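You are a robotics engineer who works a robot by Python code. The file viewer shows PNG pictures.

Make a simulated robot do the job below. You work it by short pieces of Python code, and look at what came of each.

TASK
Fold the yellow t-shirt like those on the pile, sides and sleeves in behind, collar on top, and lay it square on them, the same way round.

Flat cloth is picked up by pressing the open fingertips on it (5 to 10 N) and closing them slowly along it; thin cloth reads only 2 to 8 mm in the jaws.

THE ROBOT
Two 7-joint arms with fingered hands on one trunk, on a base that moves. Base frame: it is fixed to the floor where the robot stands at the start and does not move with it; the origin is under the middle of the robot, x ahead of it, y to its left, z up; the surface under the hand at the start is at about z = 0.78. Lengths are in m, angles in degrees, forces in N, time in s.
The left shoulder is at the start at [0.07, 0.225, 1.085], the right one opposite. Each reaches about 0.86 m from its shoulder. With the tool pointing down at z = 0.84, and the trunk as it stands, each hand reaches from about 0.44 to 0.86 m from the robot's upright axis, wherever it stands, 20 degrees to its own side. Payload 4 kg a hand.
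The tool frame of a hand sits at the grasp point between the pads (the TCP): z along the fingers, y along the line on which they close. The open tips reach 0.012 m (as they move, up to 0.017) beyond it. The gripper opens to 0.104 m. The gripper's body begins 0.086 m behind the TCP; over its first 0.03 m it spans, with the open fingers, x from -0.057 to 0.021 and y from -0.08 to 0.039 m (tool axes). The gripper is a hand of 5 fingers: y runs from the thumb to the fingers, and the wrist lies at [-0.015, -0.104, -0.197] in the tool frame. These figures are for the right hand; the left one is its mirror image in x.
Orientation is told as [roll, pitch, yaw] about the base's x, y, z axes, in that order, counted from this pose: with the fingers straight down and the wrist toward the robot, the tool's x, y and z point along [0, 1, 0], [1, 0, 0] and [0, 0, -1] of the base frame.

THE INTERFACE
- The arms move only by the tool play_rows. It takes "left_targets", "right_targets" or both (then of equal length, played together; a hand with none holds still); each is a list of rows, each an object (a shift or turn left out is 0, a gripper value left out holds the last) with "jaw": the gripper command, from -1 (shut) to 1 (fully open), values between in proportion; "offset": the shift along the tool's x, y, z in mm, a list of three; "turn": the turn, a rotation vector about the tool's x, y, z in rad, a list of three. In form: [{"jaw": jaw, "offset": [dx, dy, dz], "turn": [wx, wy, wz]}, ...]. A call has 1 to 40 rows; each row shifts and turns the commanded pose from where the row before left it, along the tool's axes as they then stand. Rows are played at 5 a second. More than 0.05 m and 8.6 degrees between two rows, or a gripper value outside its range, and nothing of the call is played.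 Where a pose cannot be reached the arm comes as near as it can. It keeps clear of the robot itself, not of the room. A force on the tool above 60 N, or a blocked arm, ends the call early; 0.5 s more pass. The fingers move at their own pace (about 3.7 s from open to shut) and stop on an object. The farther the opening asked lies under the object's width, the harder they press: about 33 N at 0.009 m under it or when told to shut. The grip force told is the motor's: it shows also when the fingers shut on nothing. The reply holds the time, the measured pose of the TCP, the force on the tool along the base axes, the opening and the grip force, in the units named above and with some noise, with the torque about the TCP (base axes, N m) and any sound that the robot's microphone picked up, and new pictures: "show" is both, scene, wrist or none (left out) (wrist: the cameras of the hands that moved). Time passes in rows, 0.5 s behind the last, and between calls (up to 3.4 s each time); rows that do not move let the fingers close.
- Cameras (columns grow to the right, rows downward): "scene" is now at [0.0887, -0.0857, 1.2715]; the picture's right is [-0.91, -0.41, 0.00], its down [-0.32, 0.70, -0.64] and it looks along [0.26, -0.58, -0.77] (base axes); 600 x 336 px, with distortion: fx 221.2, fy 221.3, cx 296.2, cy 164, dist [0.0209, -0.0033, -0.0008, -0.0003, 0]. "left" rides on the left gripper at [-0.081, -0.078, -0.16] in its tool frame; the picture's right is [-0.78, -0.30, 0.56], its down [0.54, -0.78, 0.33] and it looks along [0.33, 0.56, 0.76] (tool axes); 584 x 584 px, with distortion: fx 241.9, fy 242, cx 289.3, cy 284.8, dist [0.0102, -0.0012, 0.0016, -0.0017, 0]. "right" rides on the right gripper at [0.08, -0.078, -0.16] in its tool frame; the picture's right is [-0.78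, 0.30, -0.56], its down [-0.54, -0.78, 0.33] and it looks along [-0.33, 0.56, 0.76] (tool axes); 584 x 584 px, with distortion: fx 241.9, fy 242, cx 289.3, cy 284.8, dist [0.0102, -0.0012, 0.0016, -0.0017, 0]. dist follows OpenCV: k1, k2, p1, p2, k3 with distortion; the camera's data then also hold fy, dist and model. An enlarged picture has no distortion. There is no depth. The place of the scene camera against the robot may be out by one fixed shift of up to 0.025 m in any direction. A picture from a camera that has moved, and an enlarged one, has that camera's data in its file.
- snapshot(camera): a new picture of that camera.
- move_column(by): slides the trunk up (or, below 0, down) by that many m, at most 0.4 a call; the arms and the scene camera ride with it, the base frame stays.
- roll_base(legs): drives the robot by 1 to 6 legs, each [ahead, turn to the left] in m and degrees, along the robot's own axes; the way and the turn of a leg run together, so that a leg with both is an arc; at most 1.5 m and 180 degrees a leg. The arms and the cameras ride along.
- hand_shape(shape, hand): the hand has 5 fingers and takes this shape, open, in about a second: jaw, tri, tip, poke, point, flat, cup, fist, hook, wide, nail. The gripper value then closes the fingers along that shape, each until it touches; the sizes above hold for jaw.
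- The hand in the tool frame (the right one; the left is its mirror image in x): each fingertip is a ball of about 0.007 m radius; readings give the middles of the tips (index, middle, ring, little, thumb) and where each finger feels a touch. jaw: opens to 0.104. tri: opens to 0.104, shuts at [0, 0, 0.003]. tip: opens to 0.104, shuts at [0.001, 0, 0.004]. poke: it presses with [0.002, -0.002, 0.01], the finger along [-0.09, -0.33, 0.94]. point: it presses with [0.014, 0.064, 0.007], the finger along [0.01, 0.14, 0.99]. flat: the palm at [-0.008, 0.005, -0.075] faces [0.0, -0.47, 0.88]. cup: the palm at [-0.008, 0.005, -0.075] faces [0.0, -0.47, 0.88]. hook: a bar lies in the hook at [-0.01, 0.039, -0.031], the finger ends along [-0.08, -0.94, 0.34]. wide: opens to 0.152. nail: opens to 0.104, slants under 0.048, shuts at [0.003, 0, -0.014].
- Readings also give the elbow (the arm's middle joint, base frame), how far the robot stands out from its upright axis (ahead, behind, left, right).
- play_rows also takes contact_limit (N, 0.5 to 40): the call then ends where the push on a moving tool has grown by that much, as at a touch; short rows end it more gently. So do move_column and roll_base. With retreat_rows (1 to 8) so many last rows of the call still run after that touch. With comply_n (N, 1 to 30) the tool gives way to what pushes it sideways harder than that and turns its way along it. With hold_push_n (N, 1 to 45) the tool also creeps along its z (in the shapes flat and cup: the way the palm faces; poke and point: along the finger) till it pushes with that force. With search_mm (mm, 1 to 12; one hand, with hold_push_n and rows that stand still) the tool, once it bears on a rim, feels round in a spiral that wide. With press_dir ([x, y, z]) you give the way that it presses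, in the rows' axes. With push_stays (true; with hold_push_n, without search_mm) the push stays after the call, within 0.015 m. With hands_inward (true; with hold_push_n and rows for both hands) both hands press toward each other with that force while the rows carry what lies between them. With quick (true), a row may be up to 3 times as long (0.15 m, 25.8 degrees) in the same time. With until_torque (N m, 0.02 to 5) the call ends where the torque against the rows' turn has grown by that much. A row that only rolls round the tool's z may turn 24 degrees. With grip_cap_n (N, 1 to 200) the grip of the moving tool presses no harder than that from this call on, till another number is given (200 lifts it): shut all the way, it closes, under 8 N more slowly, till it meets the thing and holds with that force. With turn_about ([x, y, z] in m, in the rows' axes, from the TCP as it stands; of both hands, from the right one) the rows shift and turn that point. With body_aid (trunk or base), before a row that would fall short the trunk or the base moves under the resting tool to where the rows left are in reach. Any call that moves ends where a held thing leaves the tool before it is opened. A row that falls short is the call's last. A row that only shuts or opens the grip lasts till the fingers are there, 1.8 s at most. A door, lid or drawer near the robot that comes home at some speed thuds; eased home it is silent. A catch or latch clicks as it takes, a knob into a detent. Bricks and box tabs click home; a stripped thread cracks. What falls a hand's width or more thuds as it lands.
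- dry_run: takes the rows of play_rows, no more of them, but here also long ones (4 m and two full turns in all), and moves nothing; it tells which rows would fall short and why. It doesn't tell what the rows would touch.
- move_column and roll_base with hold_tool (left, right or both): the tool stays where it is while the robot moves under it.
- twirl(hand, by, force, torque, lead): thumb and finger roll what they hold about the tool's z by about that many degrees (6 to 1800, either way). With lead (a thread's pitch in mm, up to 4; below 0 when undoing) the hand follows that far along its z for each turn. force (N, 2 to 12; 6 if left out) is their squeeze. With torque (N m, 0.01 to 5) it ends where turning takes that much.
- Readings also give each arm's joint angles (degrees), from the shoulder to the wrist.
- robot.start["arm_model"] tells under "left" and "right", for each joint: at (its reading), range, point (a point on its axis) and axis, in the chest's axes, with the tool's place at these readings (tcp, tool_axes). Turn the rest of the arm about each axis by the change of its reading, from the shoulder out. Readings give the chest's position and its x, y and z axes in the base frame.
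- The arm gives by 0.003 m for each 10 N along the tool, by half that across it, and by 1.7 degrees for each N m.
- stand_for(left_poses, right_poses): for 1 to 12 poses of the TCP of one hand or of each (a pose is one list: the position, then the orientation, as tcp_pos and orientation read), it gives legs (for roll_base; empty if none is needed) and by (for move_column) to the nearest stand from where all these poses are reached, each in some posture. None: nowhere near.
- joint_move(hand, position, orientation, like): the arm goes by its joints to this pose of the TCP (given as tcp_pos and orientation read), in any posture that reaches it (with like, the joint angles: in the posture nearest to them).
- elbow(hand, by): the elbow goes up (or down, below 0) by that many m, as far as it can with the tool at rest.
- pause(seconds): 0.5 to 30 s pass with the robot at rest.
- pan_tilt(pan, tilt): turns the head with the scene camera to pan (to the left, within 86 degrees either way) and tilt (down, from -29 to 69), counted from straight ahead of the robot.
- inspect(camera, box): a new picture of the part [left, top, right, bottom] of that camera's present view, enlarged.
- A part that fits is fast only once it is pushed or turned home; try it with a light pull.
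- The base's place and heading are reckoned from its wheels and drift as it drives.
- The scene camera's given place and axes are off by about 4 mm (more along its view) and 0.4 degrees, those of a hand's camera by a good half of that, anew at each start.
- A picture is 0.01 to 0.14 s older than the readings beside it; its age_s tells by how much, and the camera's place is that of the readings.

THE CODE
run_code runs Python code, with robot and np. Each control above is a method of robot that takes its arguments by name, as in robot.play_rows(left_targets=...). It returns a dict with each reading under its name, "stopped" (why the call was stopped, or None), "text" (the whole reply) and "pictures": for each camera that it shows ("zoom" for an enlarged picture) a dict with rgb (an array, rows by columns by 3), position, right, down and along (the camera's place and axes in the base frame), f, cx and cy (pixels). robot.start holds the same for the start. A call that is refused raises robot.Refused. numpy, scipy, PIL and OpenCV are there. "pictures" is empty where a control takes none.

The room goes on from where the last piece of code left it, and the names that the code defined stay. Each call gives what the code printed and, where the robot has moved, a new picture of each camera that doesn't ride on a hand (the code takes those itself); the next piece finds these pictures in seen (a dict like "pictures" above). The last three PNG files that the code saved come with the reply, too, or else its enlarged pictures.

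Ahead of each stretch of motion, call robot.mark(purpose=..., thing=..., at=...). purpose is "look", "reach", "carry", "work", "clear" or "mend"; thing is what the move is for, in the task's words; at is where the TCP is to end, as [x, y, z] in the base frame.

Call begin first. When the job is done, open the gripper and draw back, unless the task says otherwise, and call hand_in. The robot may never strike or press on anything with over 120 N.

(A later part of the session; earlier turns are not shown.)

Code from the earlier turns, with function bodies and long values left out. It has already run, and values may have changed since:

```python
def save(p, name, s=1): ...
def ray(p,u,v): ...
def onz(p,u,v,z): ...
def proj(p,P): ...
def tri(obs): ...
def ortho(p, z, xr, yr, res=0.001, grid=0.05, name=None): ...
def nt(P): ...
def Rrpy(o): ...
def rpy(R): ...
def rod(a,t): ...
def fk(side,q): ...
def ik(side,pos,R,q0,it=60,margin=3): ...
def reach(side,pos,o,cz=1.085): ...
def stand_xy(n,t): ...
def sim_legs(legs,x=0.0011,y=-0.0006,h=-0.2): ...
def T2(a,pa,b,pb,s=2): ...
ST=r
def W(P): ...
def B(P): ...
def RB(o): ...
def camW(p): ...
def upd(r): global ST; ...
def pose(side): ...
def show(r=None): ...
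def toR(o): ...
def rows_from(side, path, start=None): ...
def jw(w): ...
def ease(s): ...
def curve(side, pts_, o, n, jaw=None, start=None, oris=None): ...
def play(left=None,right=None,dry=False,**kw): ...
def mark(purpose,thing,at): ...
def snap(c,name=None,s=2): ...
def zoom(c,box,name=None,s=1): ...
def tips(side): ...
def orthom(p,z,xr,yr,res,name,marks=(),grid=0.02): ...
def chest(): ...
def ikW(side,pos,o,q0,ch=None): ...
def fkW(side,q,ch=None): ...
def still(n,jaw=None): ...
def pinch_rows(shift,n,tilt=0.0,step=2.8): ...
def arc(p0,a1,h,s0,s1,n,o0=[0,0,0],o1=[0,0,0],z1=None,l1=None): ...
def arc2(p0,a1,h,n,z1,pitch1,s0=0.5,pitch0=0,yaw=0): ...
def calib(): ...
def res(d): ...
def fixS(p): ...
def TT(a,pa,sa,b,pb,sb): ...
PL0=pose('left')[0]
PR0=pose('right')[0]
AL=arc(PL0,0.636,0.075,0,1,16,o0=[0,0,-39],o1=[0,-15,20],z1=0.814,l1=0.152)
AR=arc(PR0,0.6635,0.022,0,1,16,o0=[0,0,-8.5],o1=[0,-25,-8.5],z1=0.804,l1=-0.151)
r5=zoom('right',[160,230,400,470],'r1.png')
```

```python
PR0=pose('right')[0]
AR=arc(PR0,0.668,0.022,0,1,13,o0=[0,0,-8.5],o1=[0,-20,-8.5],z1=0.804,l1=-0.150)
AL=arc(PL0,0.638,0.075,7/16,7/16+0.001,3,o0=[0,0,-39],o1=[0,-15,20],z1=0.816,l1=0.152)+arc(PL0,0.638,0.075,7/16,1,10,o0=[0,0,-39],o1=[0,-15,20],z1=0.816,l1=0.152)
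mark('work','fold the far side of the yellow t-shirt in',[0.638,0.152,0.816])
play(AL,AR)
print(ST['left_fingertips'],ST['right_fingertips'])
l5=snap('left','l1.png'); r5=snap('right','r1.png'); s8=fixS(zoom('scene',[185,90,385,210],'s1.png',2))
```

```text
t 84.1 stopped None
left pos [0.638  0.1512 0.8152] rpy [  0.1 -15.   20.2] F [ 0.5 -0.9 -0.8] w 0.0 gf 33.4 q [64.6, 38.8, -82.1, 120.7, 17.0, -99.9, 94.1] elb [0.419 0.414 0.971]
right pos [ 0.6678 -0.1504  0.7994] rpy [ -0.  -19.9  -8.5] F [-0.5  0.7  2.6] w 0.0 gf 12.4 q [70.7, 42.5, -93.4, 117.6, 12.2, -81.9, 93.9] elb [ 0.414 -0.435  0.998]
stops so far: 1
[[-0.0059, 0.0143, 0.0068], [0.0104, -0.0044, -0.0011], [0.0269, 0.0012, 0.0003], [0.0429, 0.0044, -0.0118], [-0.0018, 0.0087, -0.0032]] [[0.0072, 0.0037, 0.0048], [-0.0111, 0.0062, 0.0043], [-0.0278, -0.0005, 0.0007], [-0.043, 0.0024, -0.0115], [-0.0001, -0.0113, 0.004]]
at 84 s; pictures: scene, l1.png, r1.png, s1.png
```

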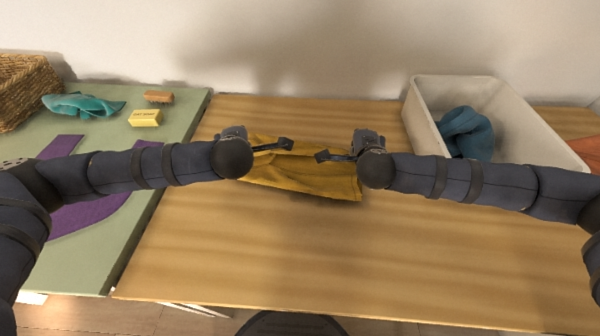

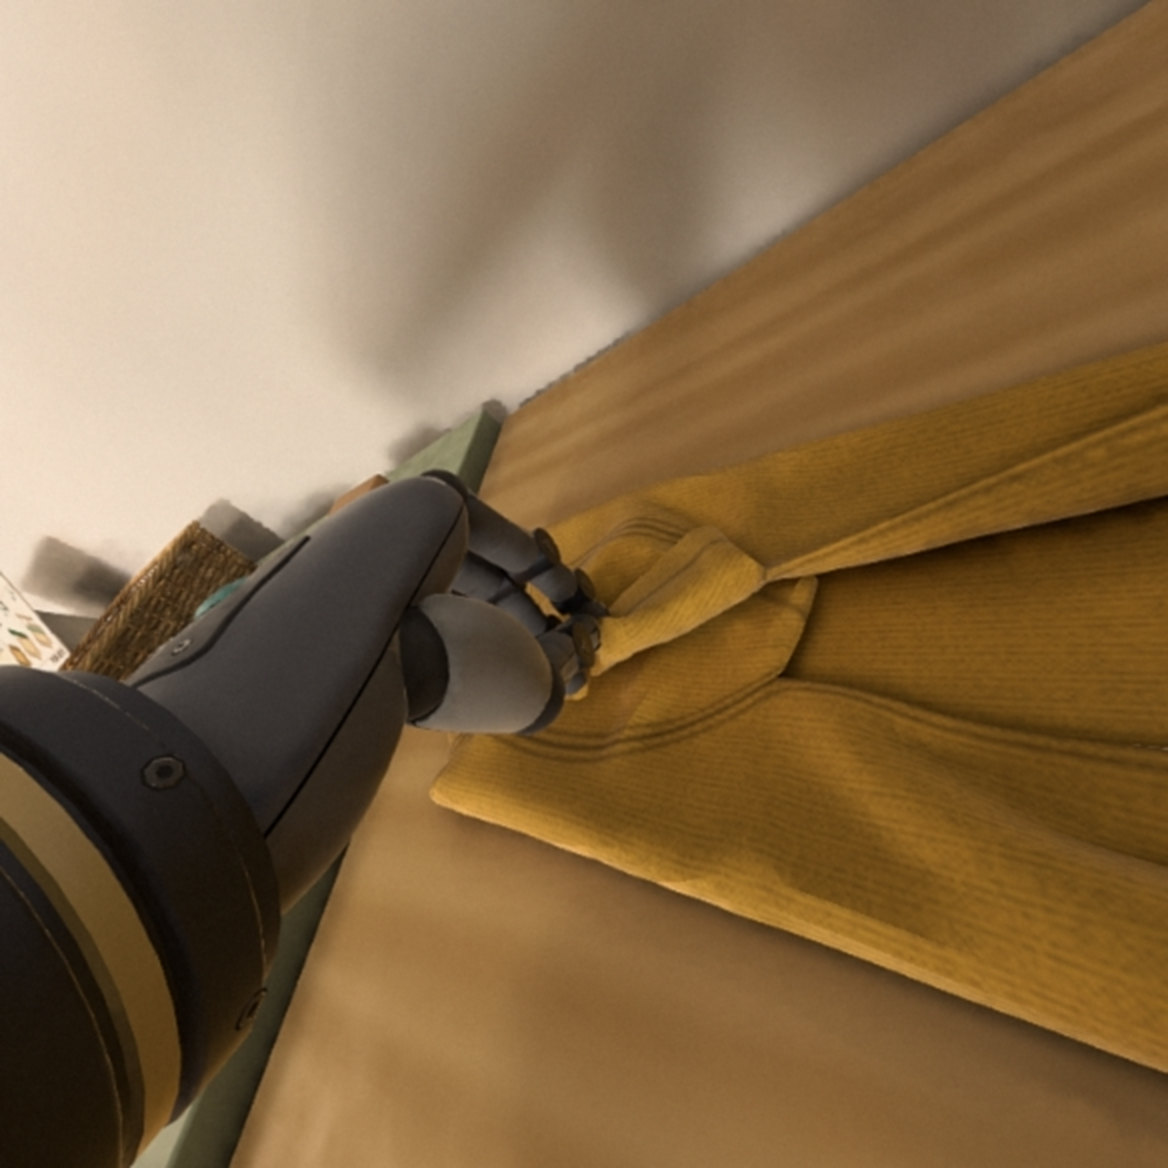

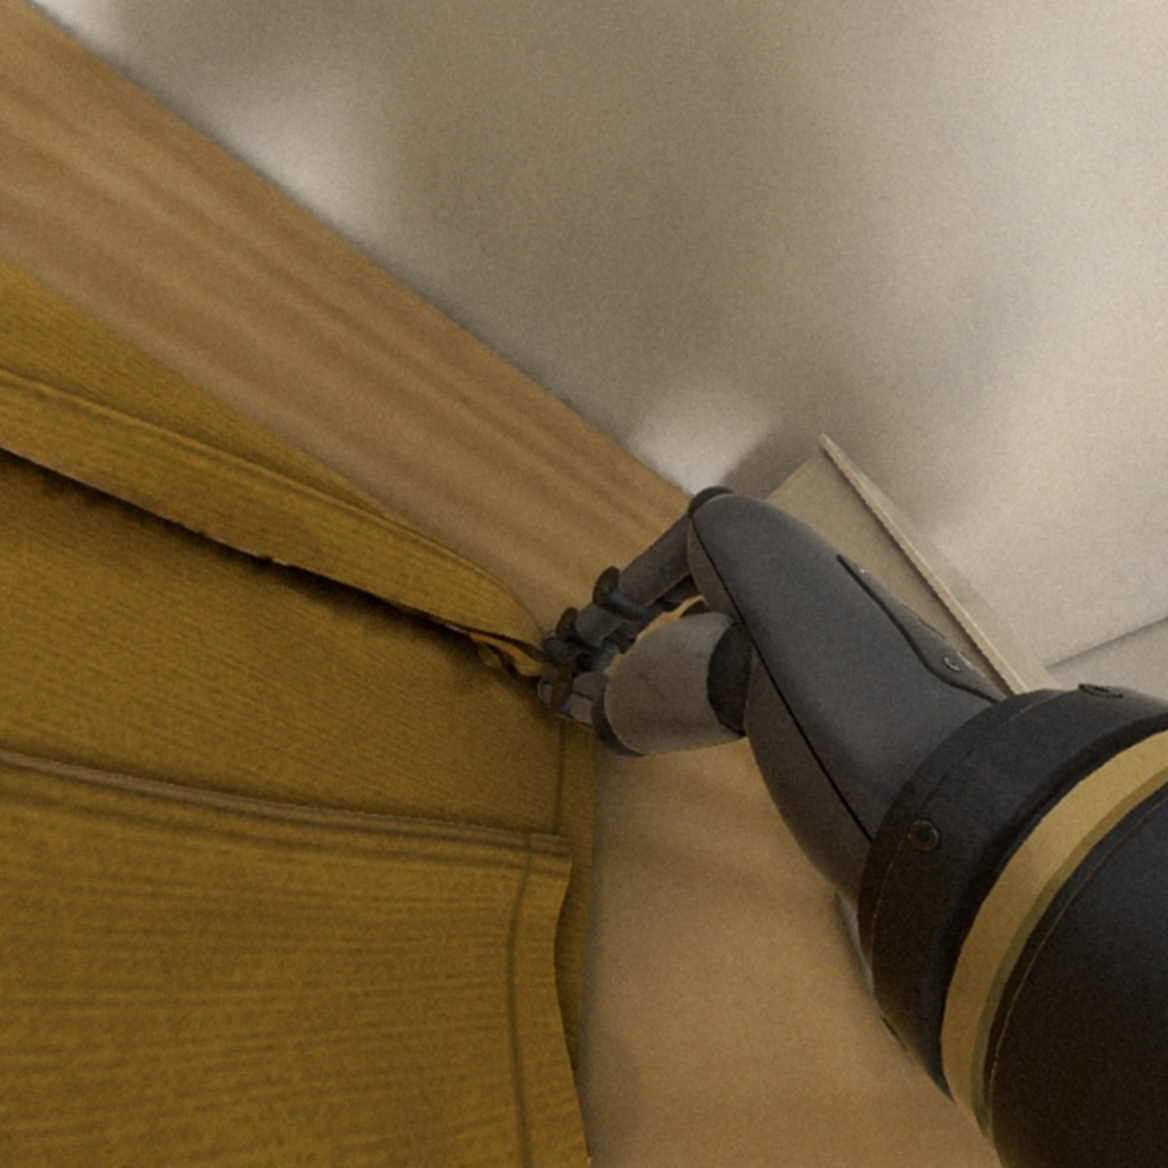

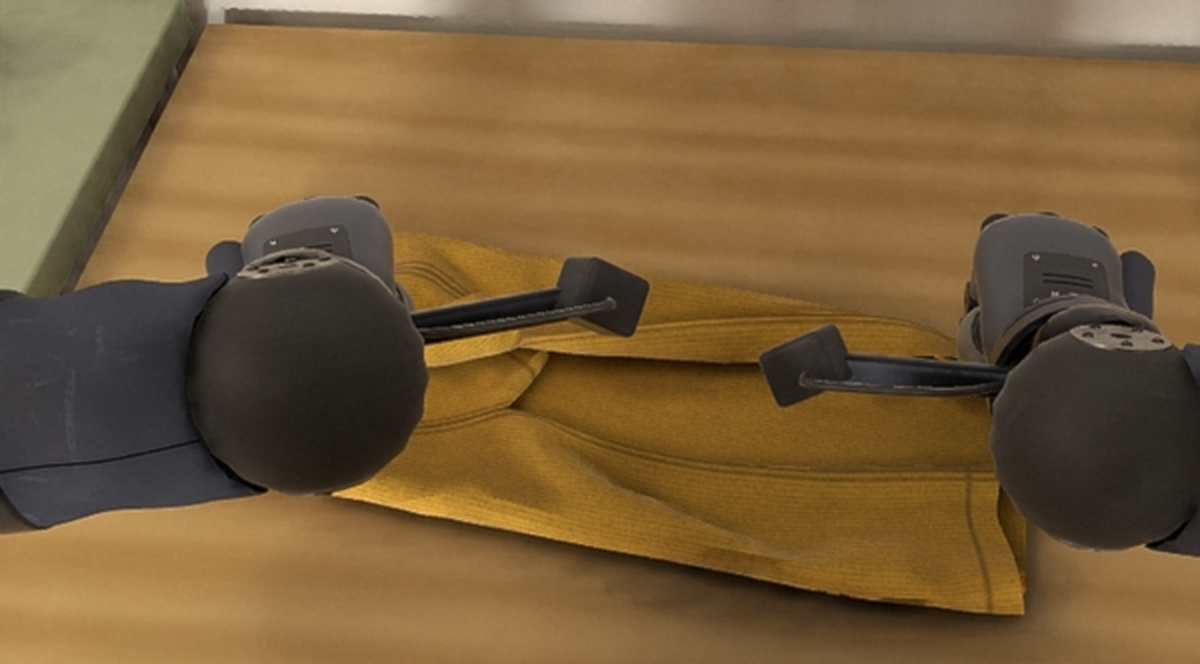

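```python
for a in [(560,522),(680,478),(780,452),(950,400),(1165,343)]: print('L far',onz(l5,a[0]/2,a[1]/2,0.794))
for a in [(432,798),(680,888),(900,975),(1165,1072)]: print('L near',onz(l5,a[0]/2,a[1]/2,0.787))
for a in [(2,260),(200,388),(380,508)]: print('R far',onz(r5,a[0]/2,a[1]/2,0.794))
for a in [(410,233),(540,257),(700,283),(840,310)]: print('S far',onz(s8,a[0]/2,a[1]/2,0.794))
for a in [(335,497),(600,548),(900,605),(1023,614)]: print('S near',onz(s8,a[0]/2,a[1]/2,0.787))
print('pit far',TT(l5,(765,578),2,s8,(520,345),2),'pit near',TT(l5,(782,677),2,s8,(511,407),2),'cuff',TT(l5,(817,577),2,s8,(548,352),2))
l9=zoom('left',[240,210,440,410],'l1.png',2); r9=zoom('right',[150,220,350,420],'r1.png',2)
```

```text
L far [0.7511 0.2075 0.794 ]
L far [0.7447 0.1238 0.794 ]
L far [0.734  0.0739 0.794 ]
L far [0.7253 0.0139 0.794 ]
L far [ 0.7145 -0.0349  0.794 ]
L near [0.5946 0.2678 0.787 ]
L near [0.5673 0.125  0.787 ]
L near [0.5553 0.0677 0.787 ]
L near [0.5485 0.0284 0.787 ]
R far [0.7243 0.0546 0.794 ]
R far [ 0.7147 -0.0004  0.794 ]
R far [ 0.702  -0.0654  0.794 ]
S far [0.75   0.1571 0.794 ]
S far [0.7346 0.0817 0.794 ]
S far [ 0.7189 -0.0076  0.794 ]
S far [ 0.7026 -0.0829  0.794 ]
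S near [0.5751 0.164  0.787 ]
S near [0.5527 0.0342 0.787 ]
S near [ 0.5292 -0.1036  0.787 ]
S near [ 0.5273 -0.1586  0.787 ]
pit far (array([0.6654, 0.0844, 0.7997]), 0.0002) pit near (array([0.6295, 0.085 , 0.7929]), 0.0003) cuff (array([0.6632, 0.0688, 0.7965]), 0.0011)
at 84 s; pictures: l1.png, r1.png
```

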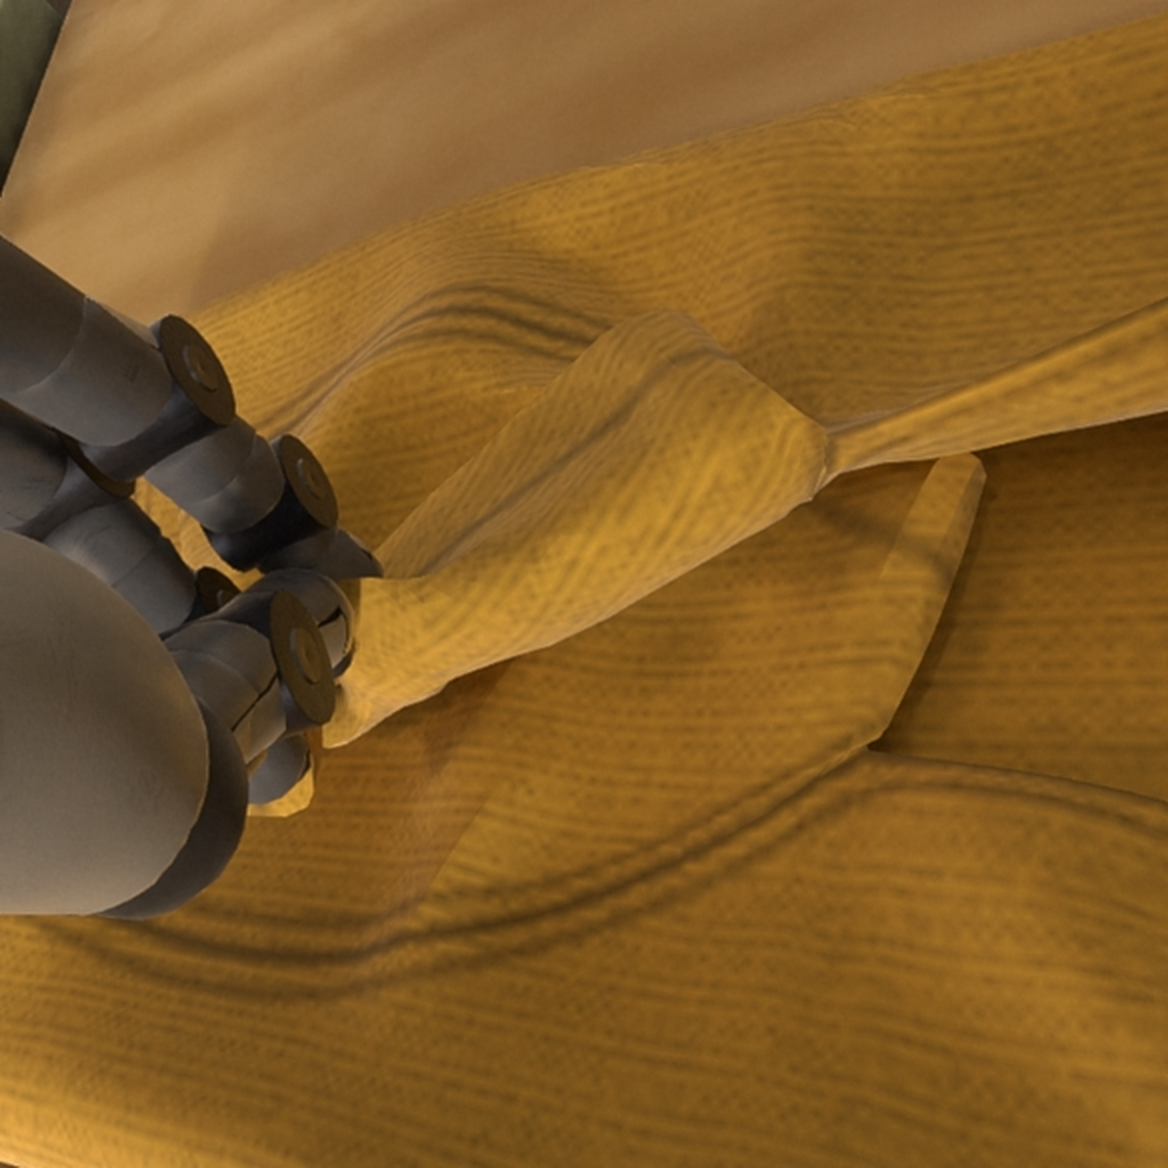

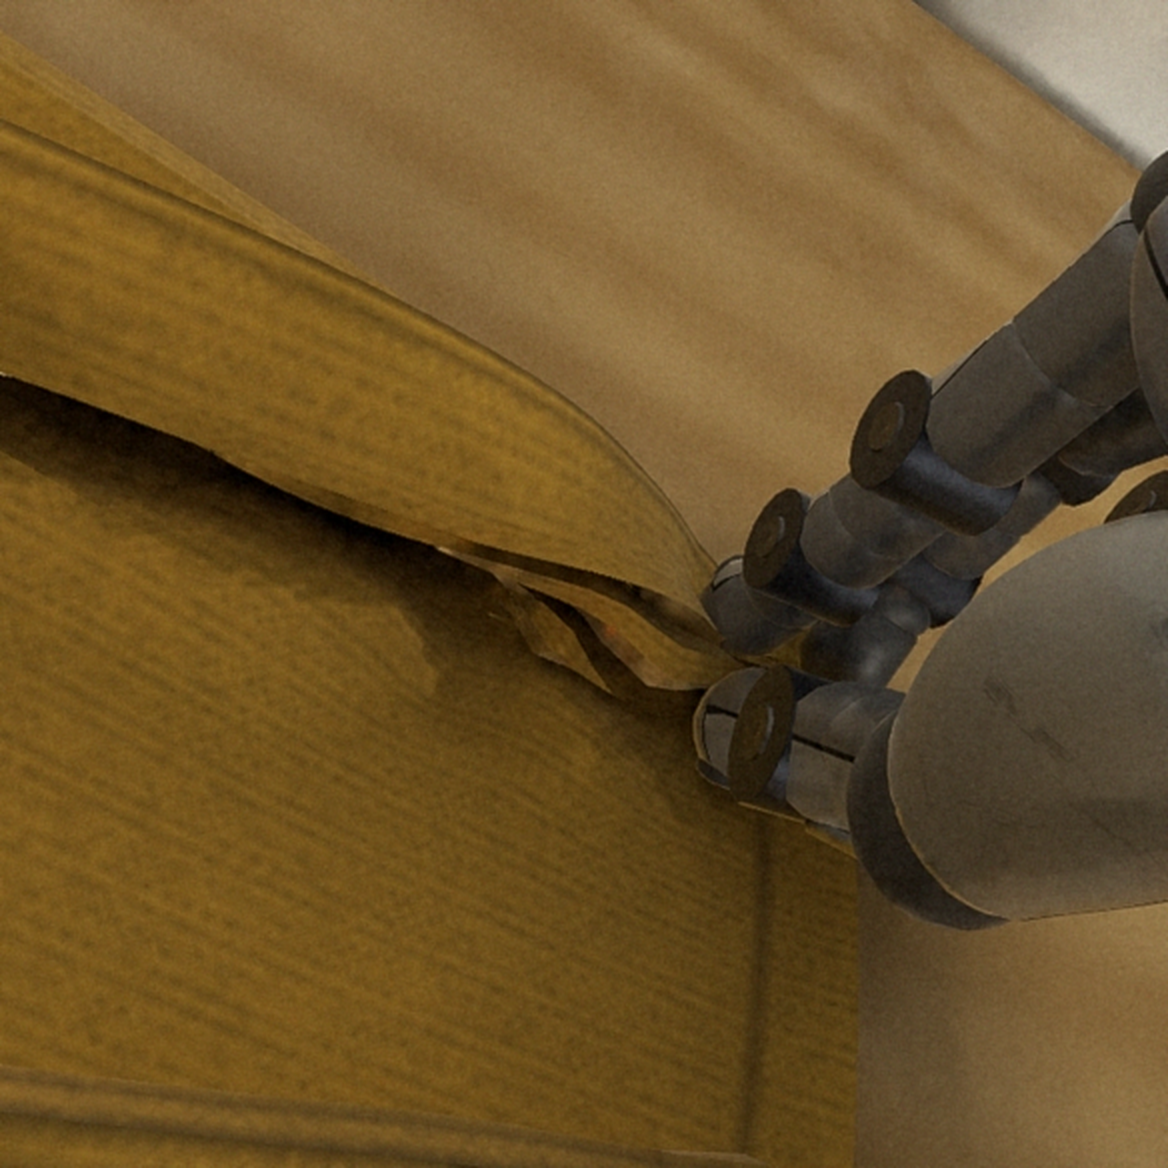

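```python
mark('clear','far side of the yellow t-shirt',[0.60,0.145,0.82])
pl=[([0.638,0.151,0.817],[0,-11,20],jw(0.03)),([0.637,0.151,0.818],[0,-7,20],None),([0.635,0.150,0.819],[0,-3,20],None),([0.631,0.149,0.820],[0,1,19],None),([0.625,0.147,0.820],[0,5,18],None),([0.617,0.145,0.820],[0,8,17],None),([0.608,0.143,0.820],[0,10,16],None),([0.598,0.141,0.821],[0,10,15],None)]
pr=[([0.668,-0.150,0.805],[0,-15,-8.5],jw(0.028)),([0.667,-0.150,0.807],[0,-10,-8.5],None),([0.665,-0.150,0.808],[0,-5,-8.5],None),([0.661,-0.149,0.809],[0,0,-8.5],None),([0.654,-0.148,0.810],[0,4,-8.5],None),([0.645,-0.147,0.811],[0,8,-8.5],None),([0.635,-0.145,0.811],[0,10,-8.5],None),([0.625,-0.144,0.811],[0,10,-8.5],None)]
play(pl,pr)
l5=snap('left','l1.png'); r5=snap('right','r1.png'); s8=fixS(zoom('scene',[185,90,385,210],'s1.png',2))
```

```text
t 86.2 stopped None
left pos [0.599  0.1414 0.8207] rpy [-0.1  9.9 15. ] F [ 0.4 -0.2  0.3] w 0.0317 gf 0.0 q [66.3, 40.8, -71.6, 117.2, 47.8, -97.6, 83.1] elb [0.417 0.424 0.984]
right pos [ 0.625  -0.1442  0.8104] rpy [-0.2  9.9 -8.5] F [-0.3 -0.   1.1] w 0.0299 gf 0.1 q [77.0, 41.6, -85.1, 111.2, 53.0, -84.5, 78.8] elb [ 0.426 -0.43   1.027]
stops so far: 1
at 86 s; pictures: scene, l1.png, r1.png, s1.png
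```

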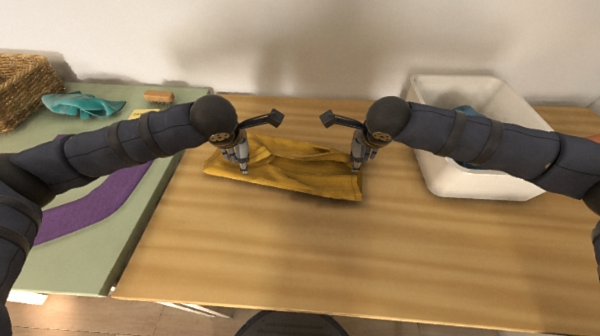

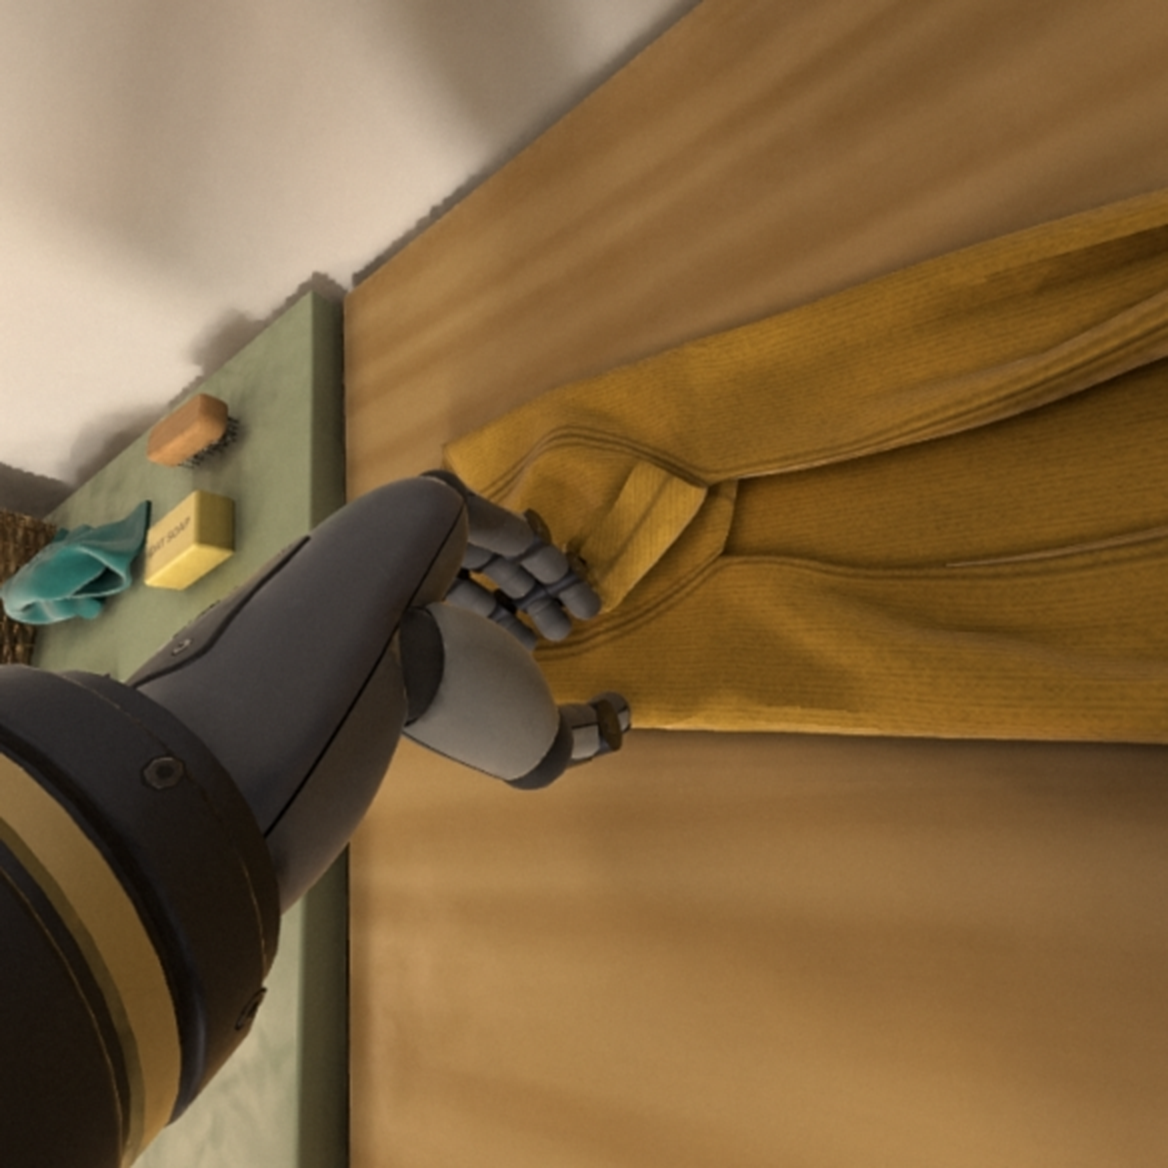

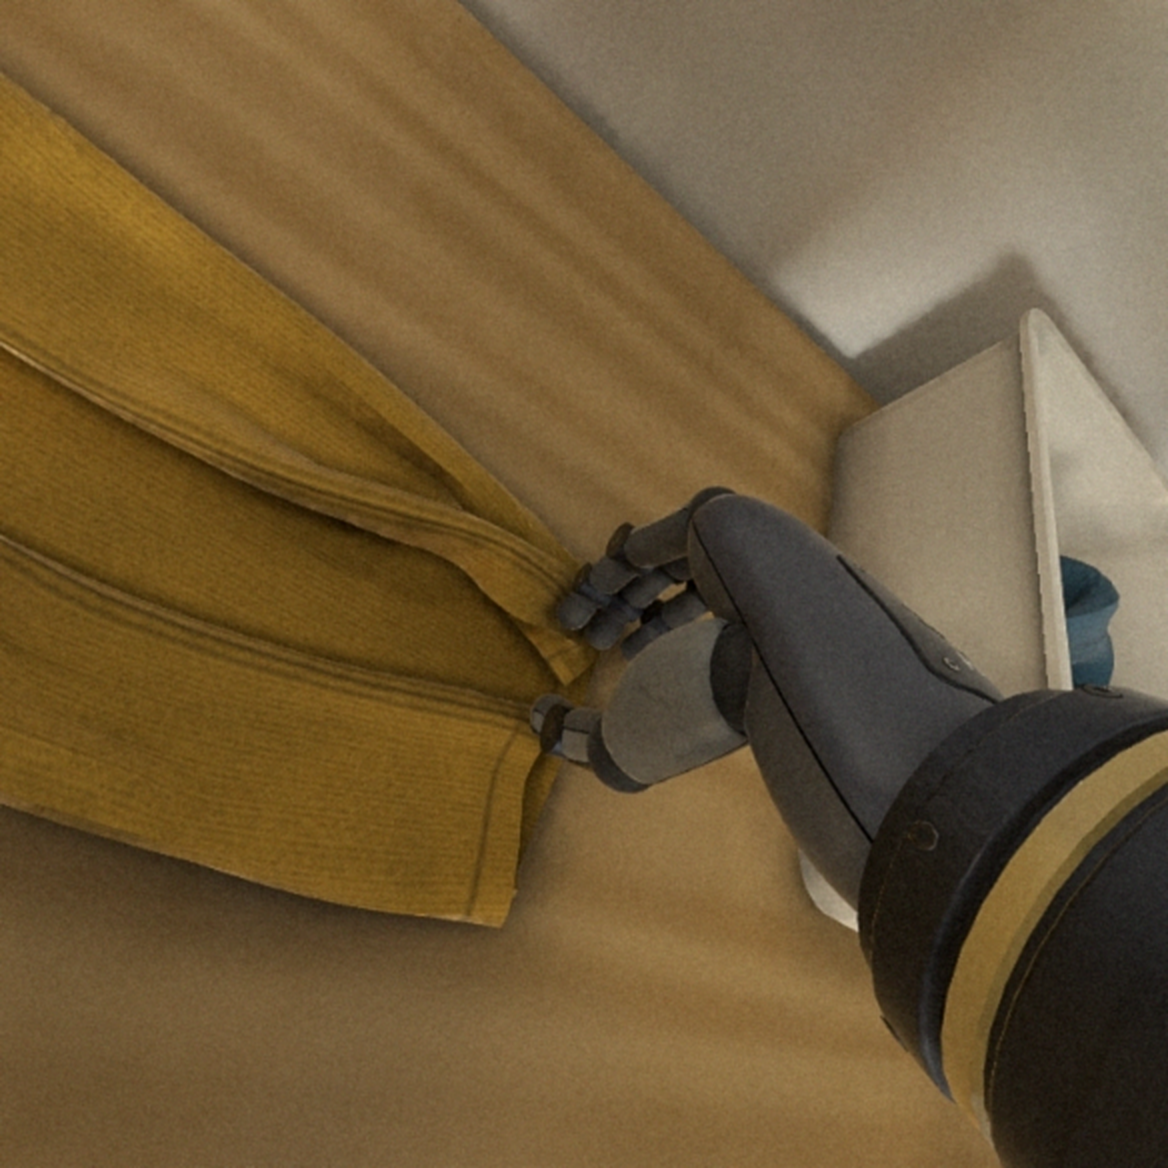

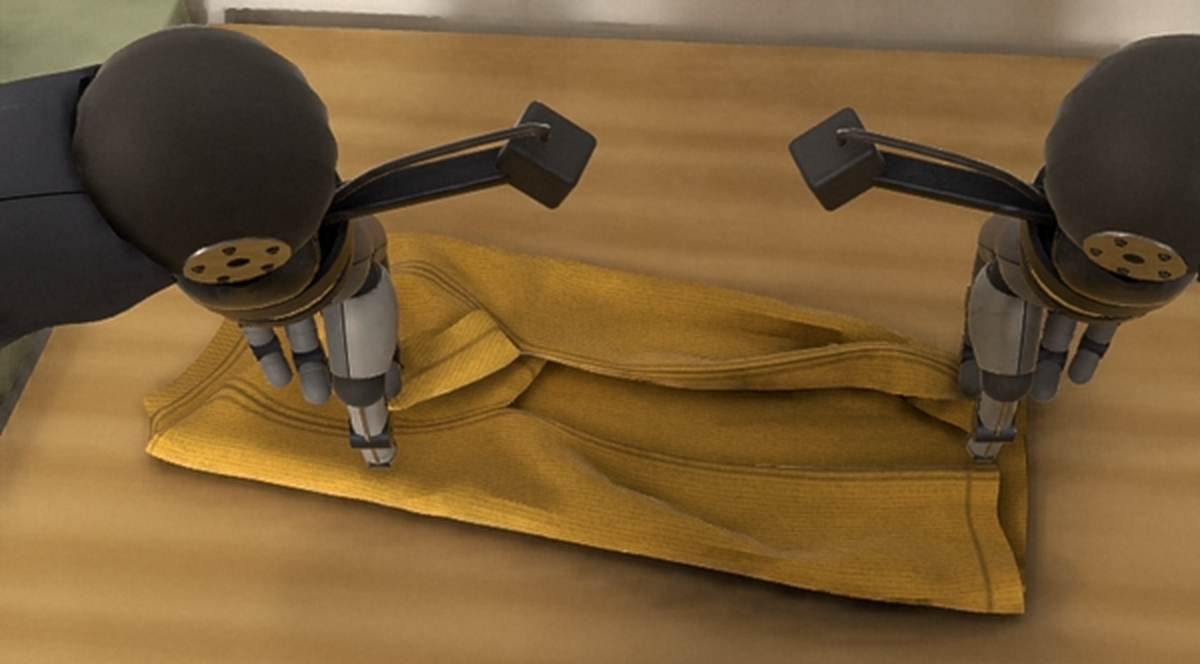

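```python
l9=zoom('left',[230,190,400,360],'l1.png',2); r9=zoom('right',[150,190,330,370],'r1.png',2); s9=fixS(zoom('scene',[225,125,375,185],'s1.png',2))
print(tips('left')); print(tips('right'))
```

```text
[[0.621  0.1411 0.8132]
 [0.6165 0.1572 0.8129]
 [0.6141 0.1737 0.8163]
 [0.6128 0.1893 0.8293]
 [0.5766 0.1361 0.8223]]
[[ 0.6455 -0.1412  0.8027]
 [ 0.6429 -0.1585  0.803 ]
 [ 0.6422 -0.1745  0.807 ]
 [ 0.6439 -0.1902  0.8184]
 [ 0.6038 -0.1407  0.8111]]
at 86 s; pictures: l1.png, r1.png, s1.png
```

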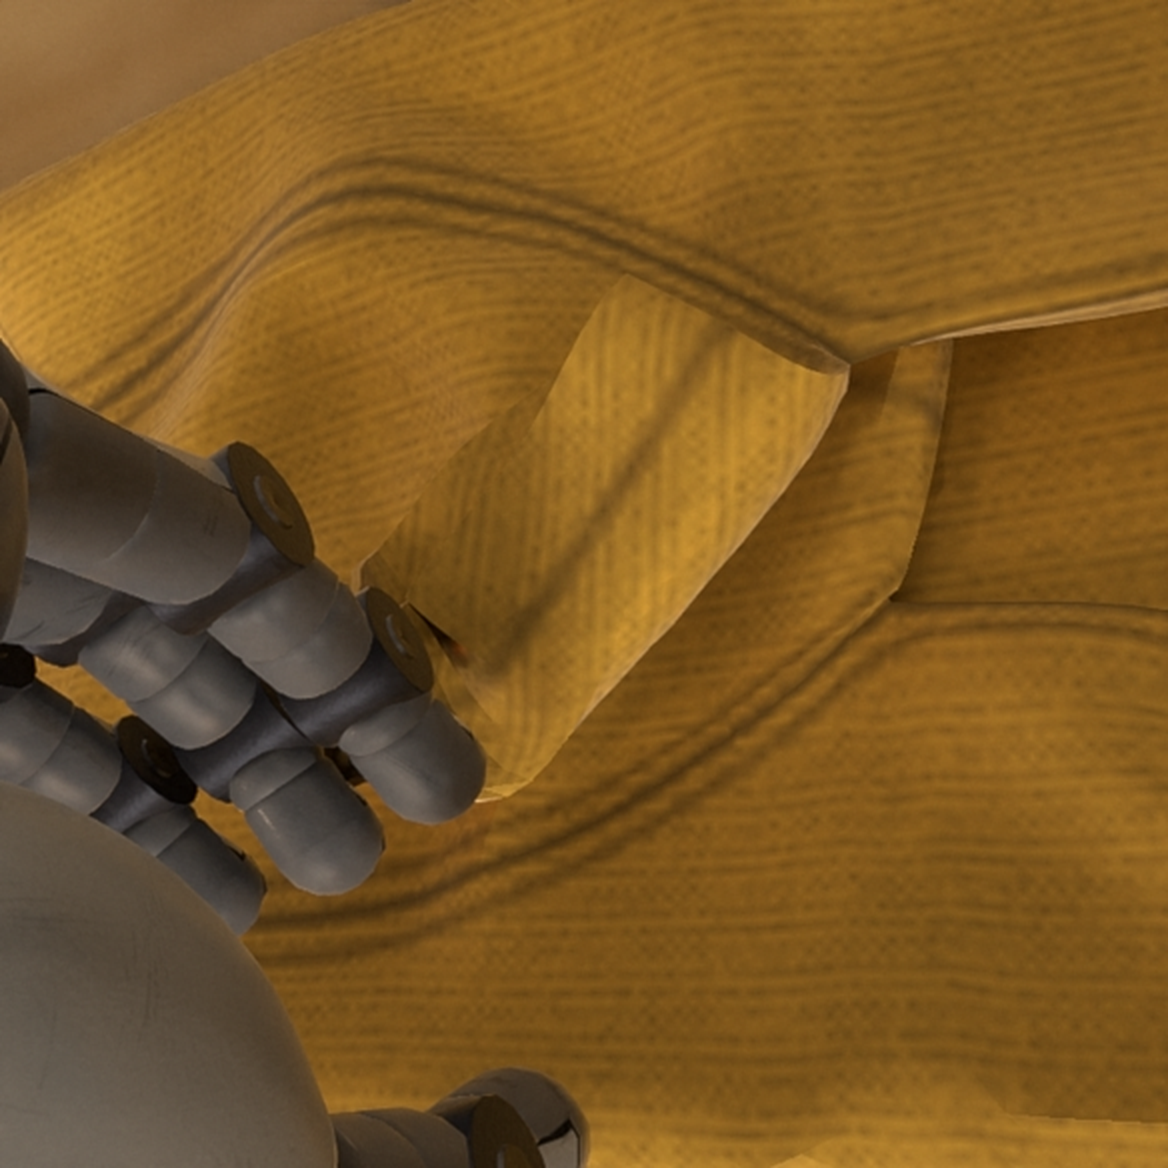

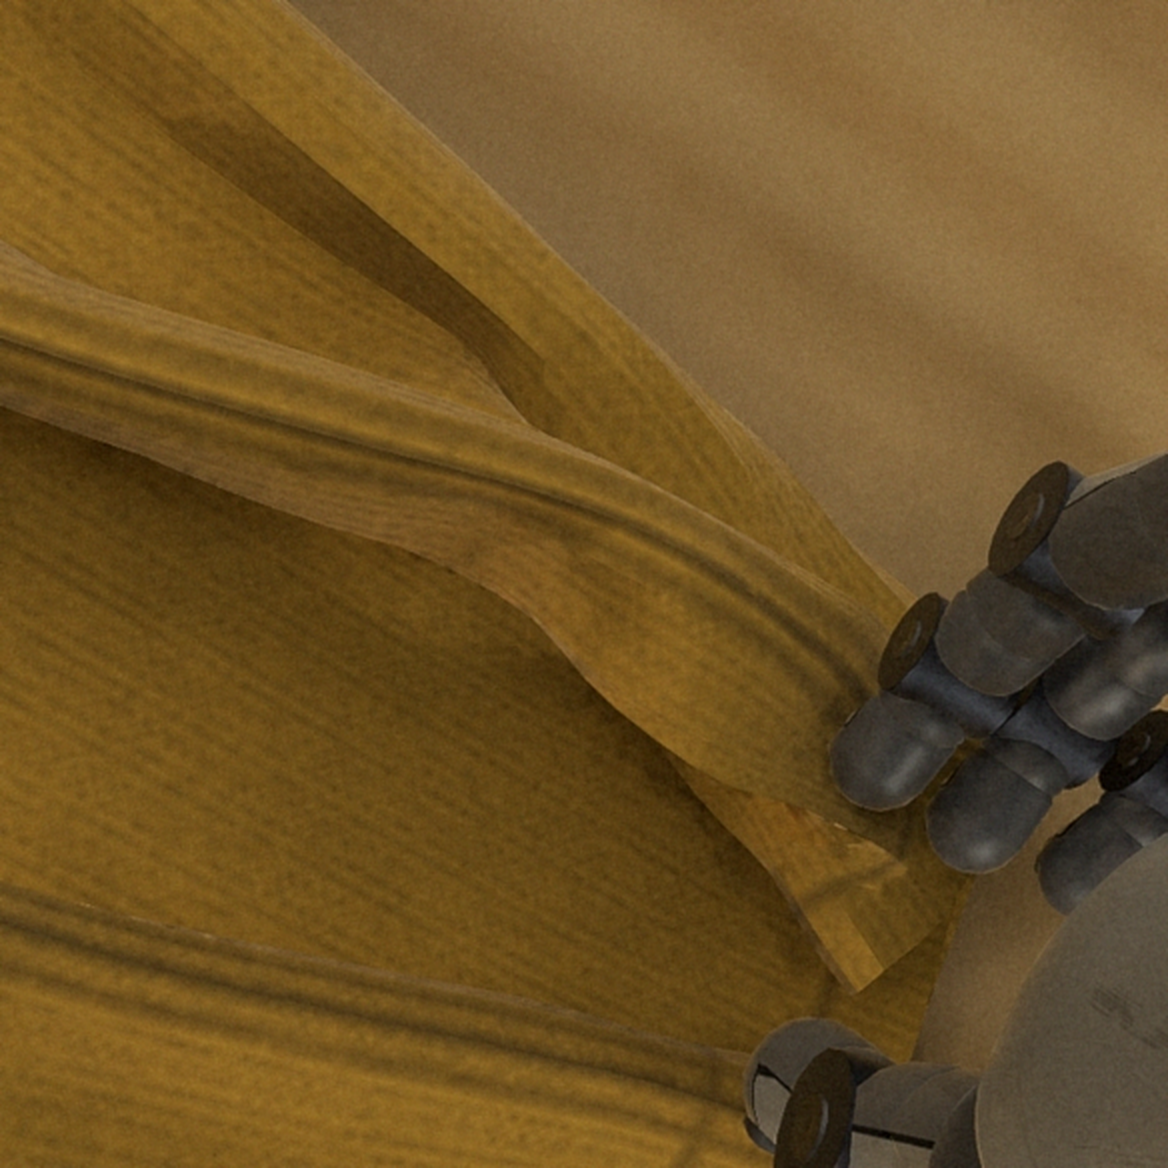

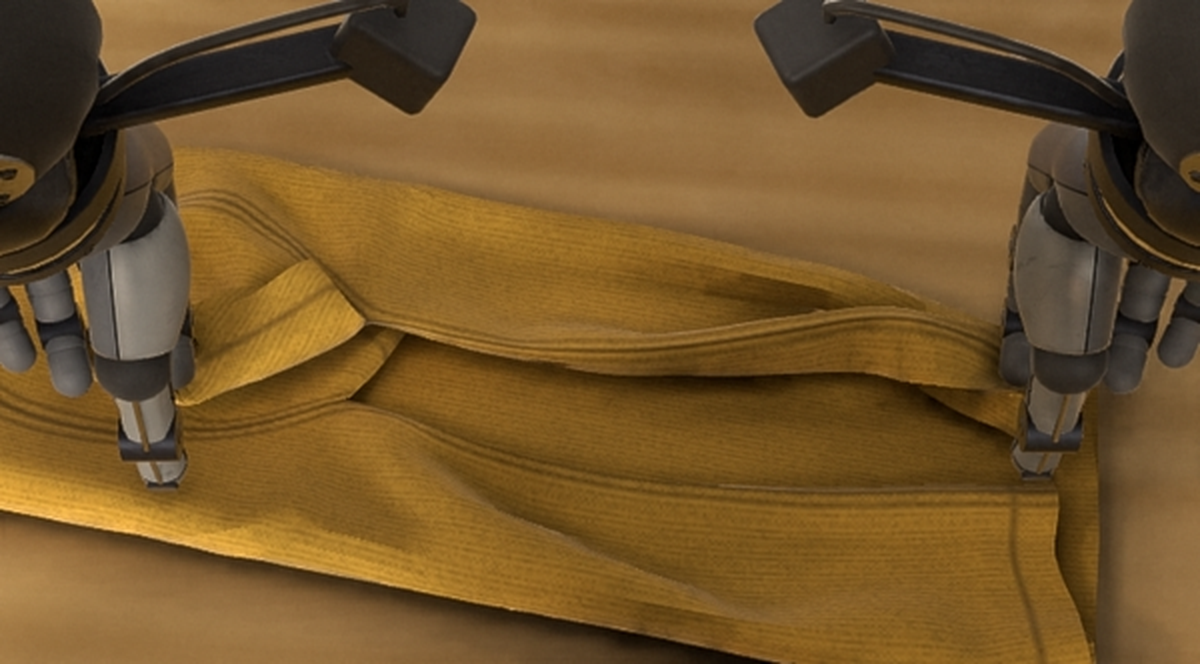

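```python
for k,(a,b) in {'cuff corner':((626,275),(310,260)),'far pit':((850,365),(367,323)),'near pit':((895,600),(350,399)),'bend end':((510,795),(183,404)),'cuff stitch':((730,325),(335,288)),'seam':((370,185),(215,197))}.items():
    print(k,TT(l9,a,2,s9,b,2))
def line_tri(pa,ptsa,pb,ptsb):
    out=[]
    Q=np.array(ptsb,float); Qd=np.concatenate([np.linspace(Q[i],Q[i+1],30) for i in range(len(Q)-1)])
    for a in ptsa:
        best=min((TT(pa,a,2,pb,b,2) for b in Qd),key=lambda x:x[1]); out.append(best)
    return out
print(line_tri(r9,[(2,340),(300,425),(560,503),(800,640)],s9,[(367,323),(480,340),(580,350),(700,345),(800,328),(880,316),(940,326),(1000,345)]))
```

```text
cuff corner (array([0.6765, 0.1036, 0.8122]), 0.0007)
far pit (array([0.6598, 0.0826, 0.7987]), 0.0005)
near pit (array([0.6321, 0.0864, 0.79  ]), 0.0002)
bend end (array([0.6218, 0.1412, 0.7958]), 0.0015)
cuff stitch (array([0.6652, 0.0932, 0.8105]), 0.0008)
seam (array([0.725 , 0.1482, 0.7897]), 0.003)
[(array([ 0.6436, -0.0345,  0.8127]), 0.0001), (array([ 0.6466, -0.0621,  0.8182]), 0.0001), (array([ 0.6495, -0.0884,  0.8226]), 0.0002), (array([ 0.6484, -0.1209,  0.8192]), 0.0)]
at 86 s; pictures: none, as the robot has not moved
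```

```python
mark('mend','turned-back cuff and side edge of the far flap',[0.645,0.101,0.822])
pl=curve('left',[[0.595,0.14,0.86],[0.655,0.106,0.875],[0.647,0.102,0.84]],[0,15,33],11,jw(0.075))
pr=[([0.617,-0.143,0.810],[0,10,-8.5],None),([0.609,-0.142,0.810],[0,10,-8.5],None),([0.603,-0.141,0.813],[0,10,-8.5],None),([0.600,-0.140,0.825],[0,11,-8.5],jw(0.075))]
pr+=curve('right',[[0.60,-0.135,0.86],[0.64,-0.085,0.86]],[0,15,-8.5],7,start=(np.array(pr[-1][0]),toR(pr[-1][1])))
play(pl,pr)
l9=zoom('left',[200,150,460,410],'l1.png',2); r9=snap('right','r1.png',2); s9=fixS(zoom('scene',[195,115,375,205],'s1.png',2))
print(tips('left')); print(tips('right'))
```

```text
t 88.8 stopped None
left pos [0.6474 0.1019 0.8401] rpy [-0.2 14.8 32.6] F [-0.8  0.8  0.7] w 0.0729 gf 0.1 q [73.6, 28.4, -73.3, 99.4, 54.5, -103.6, 95.6] elb [0.463 0.364 1.005]
right pos [ 0.6409 -0.0851  0.8605] rpy [-0.2 14.9 -8.6] F [-0.1 -0.7 -0.4] w 0.0725 gf 0.0 q [82.8, 30.2, -81.9, 101.2, 63.0, -91.2, 77.4] elb [ 0.465 -0.375  1.05 ]
stops so far: 1
[[0.6859 0.1193 0.8247]
 [0.6773 0.1336 0.8246]
 [0.6694 0.1476 0.8286]
 [0.6658 0.1642 0.841 ]
 [0.6093 0.0771 0.8487]]
[[ 0.6829 -0.0849  0.8451]
 [ 0.6811 -0.1016  0.845 ]
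 [ 0.6789 -0.1192  0.8476]
 [ 0.6828 -0.1351  0.8622]
 [ 0.5969 -0.0778  0.8696]]
at 89 s; pictures: scene, l1.png, r1.png, s1.png
```

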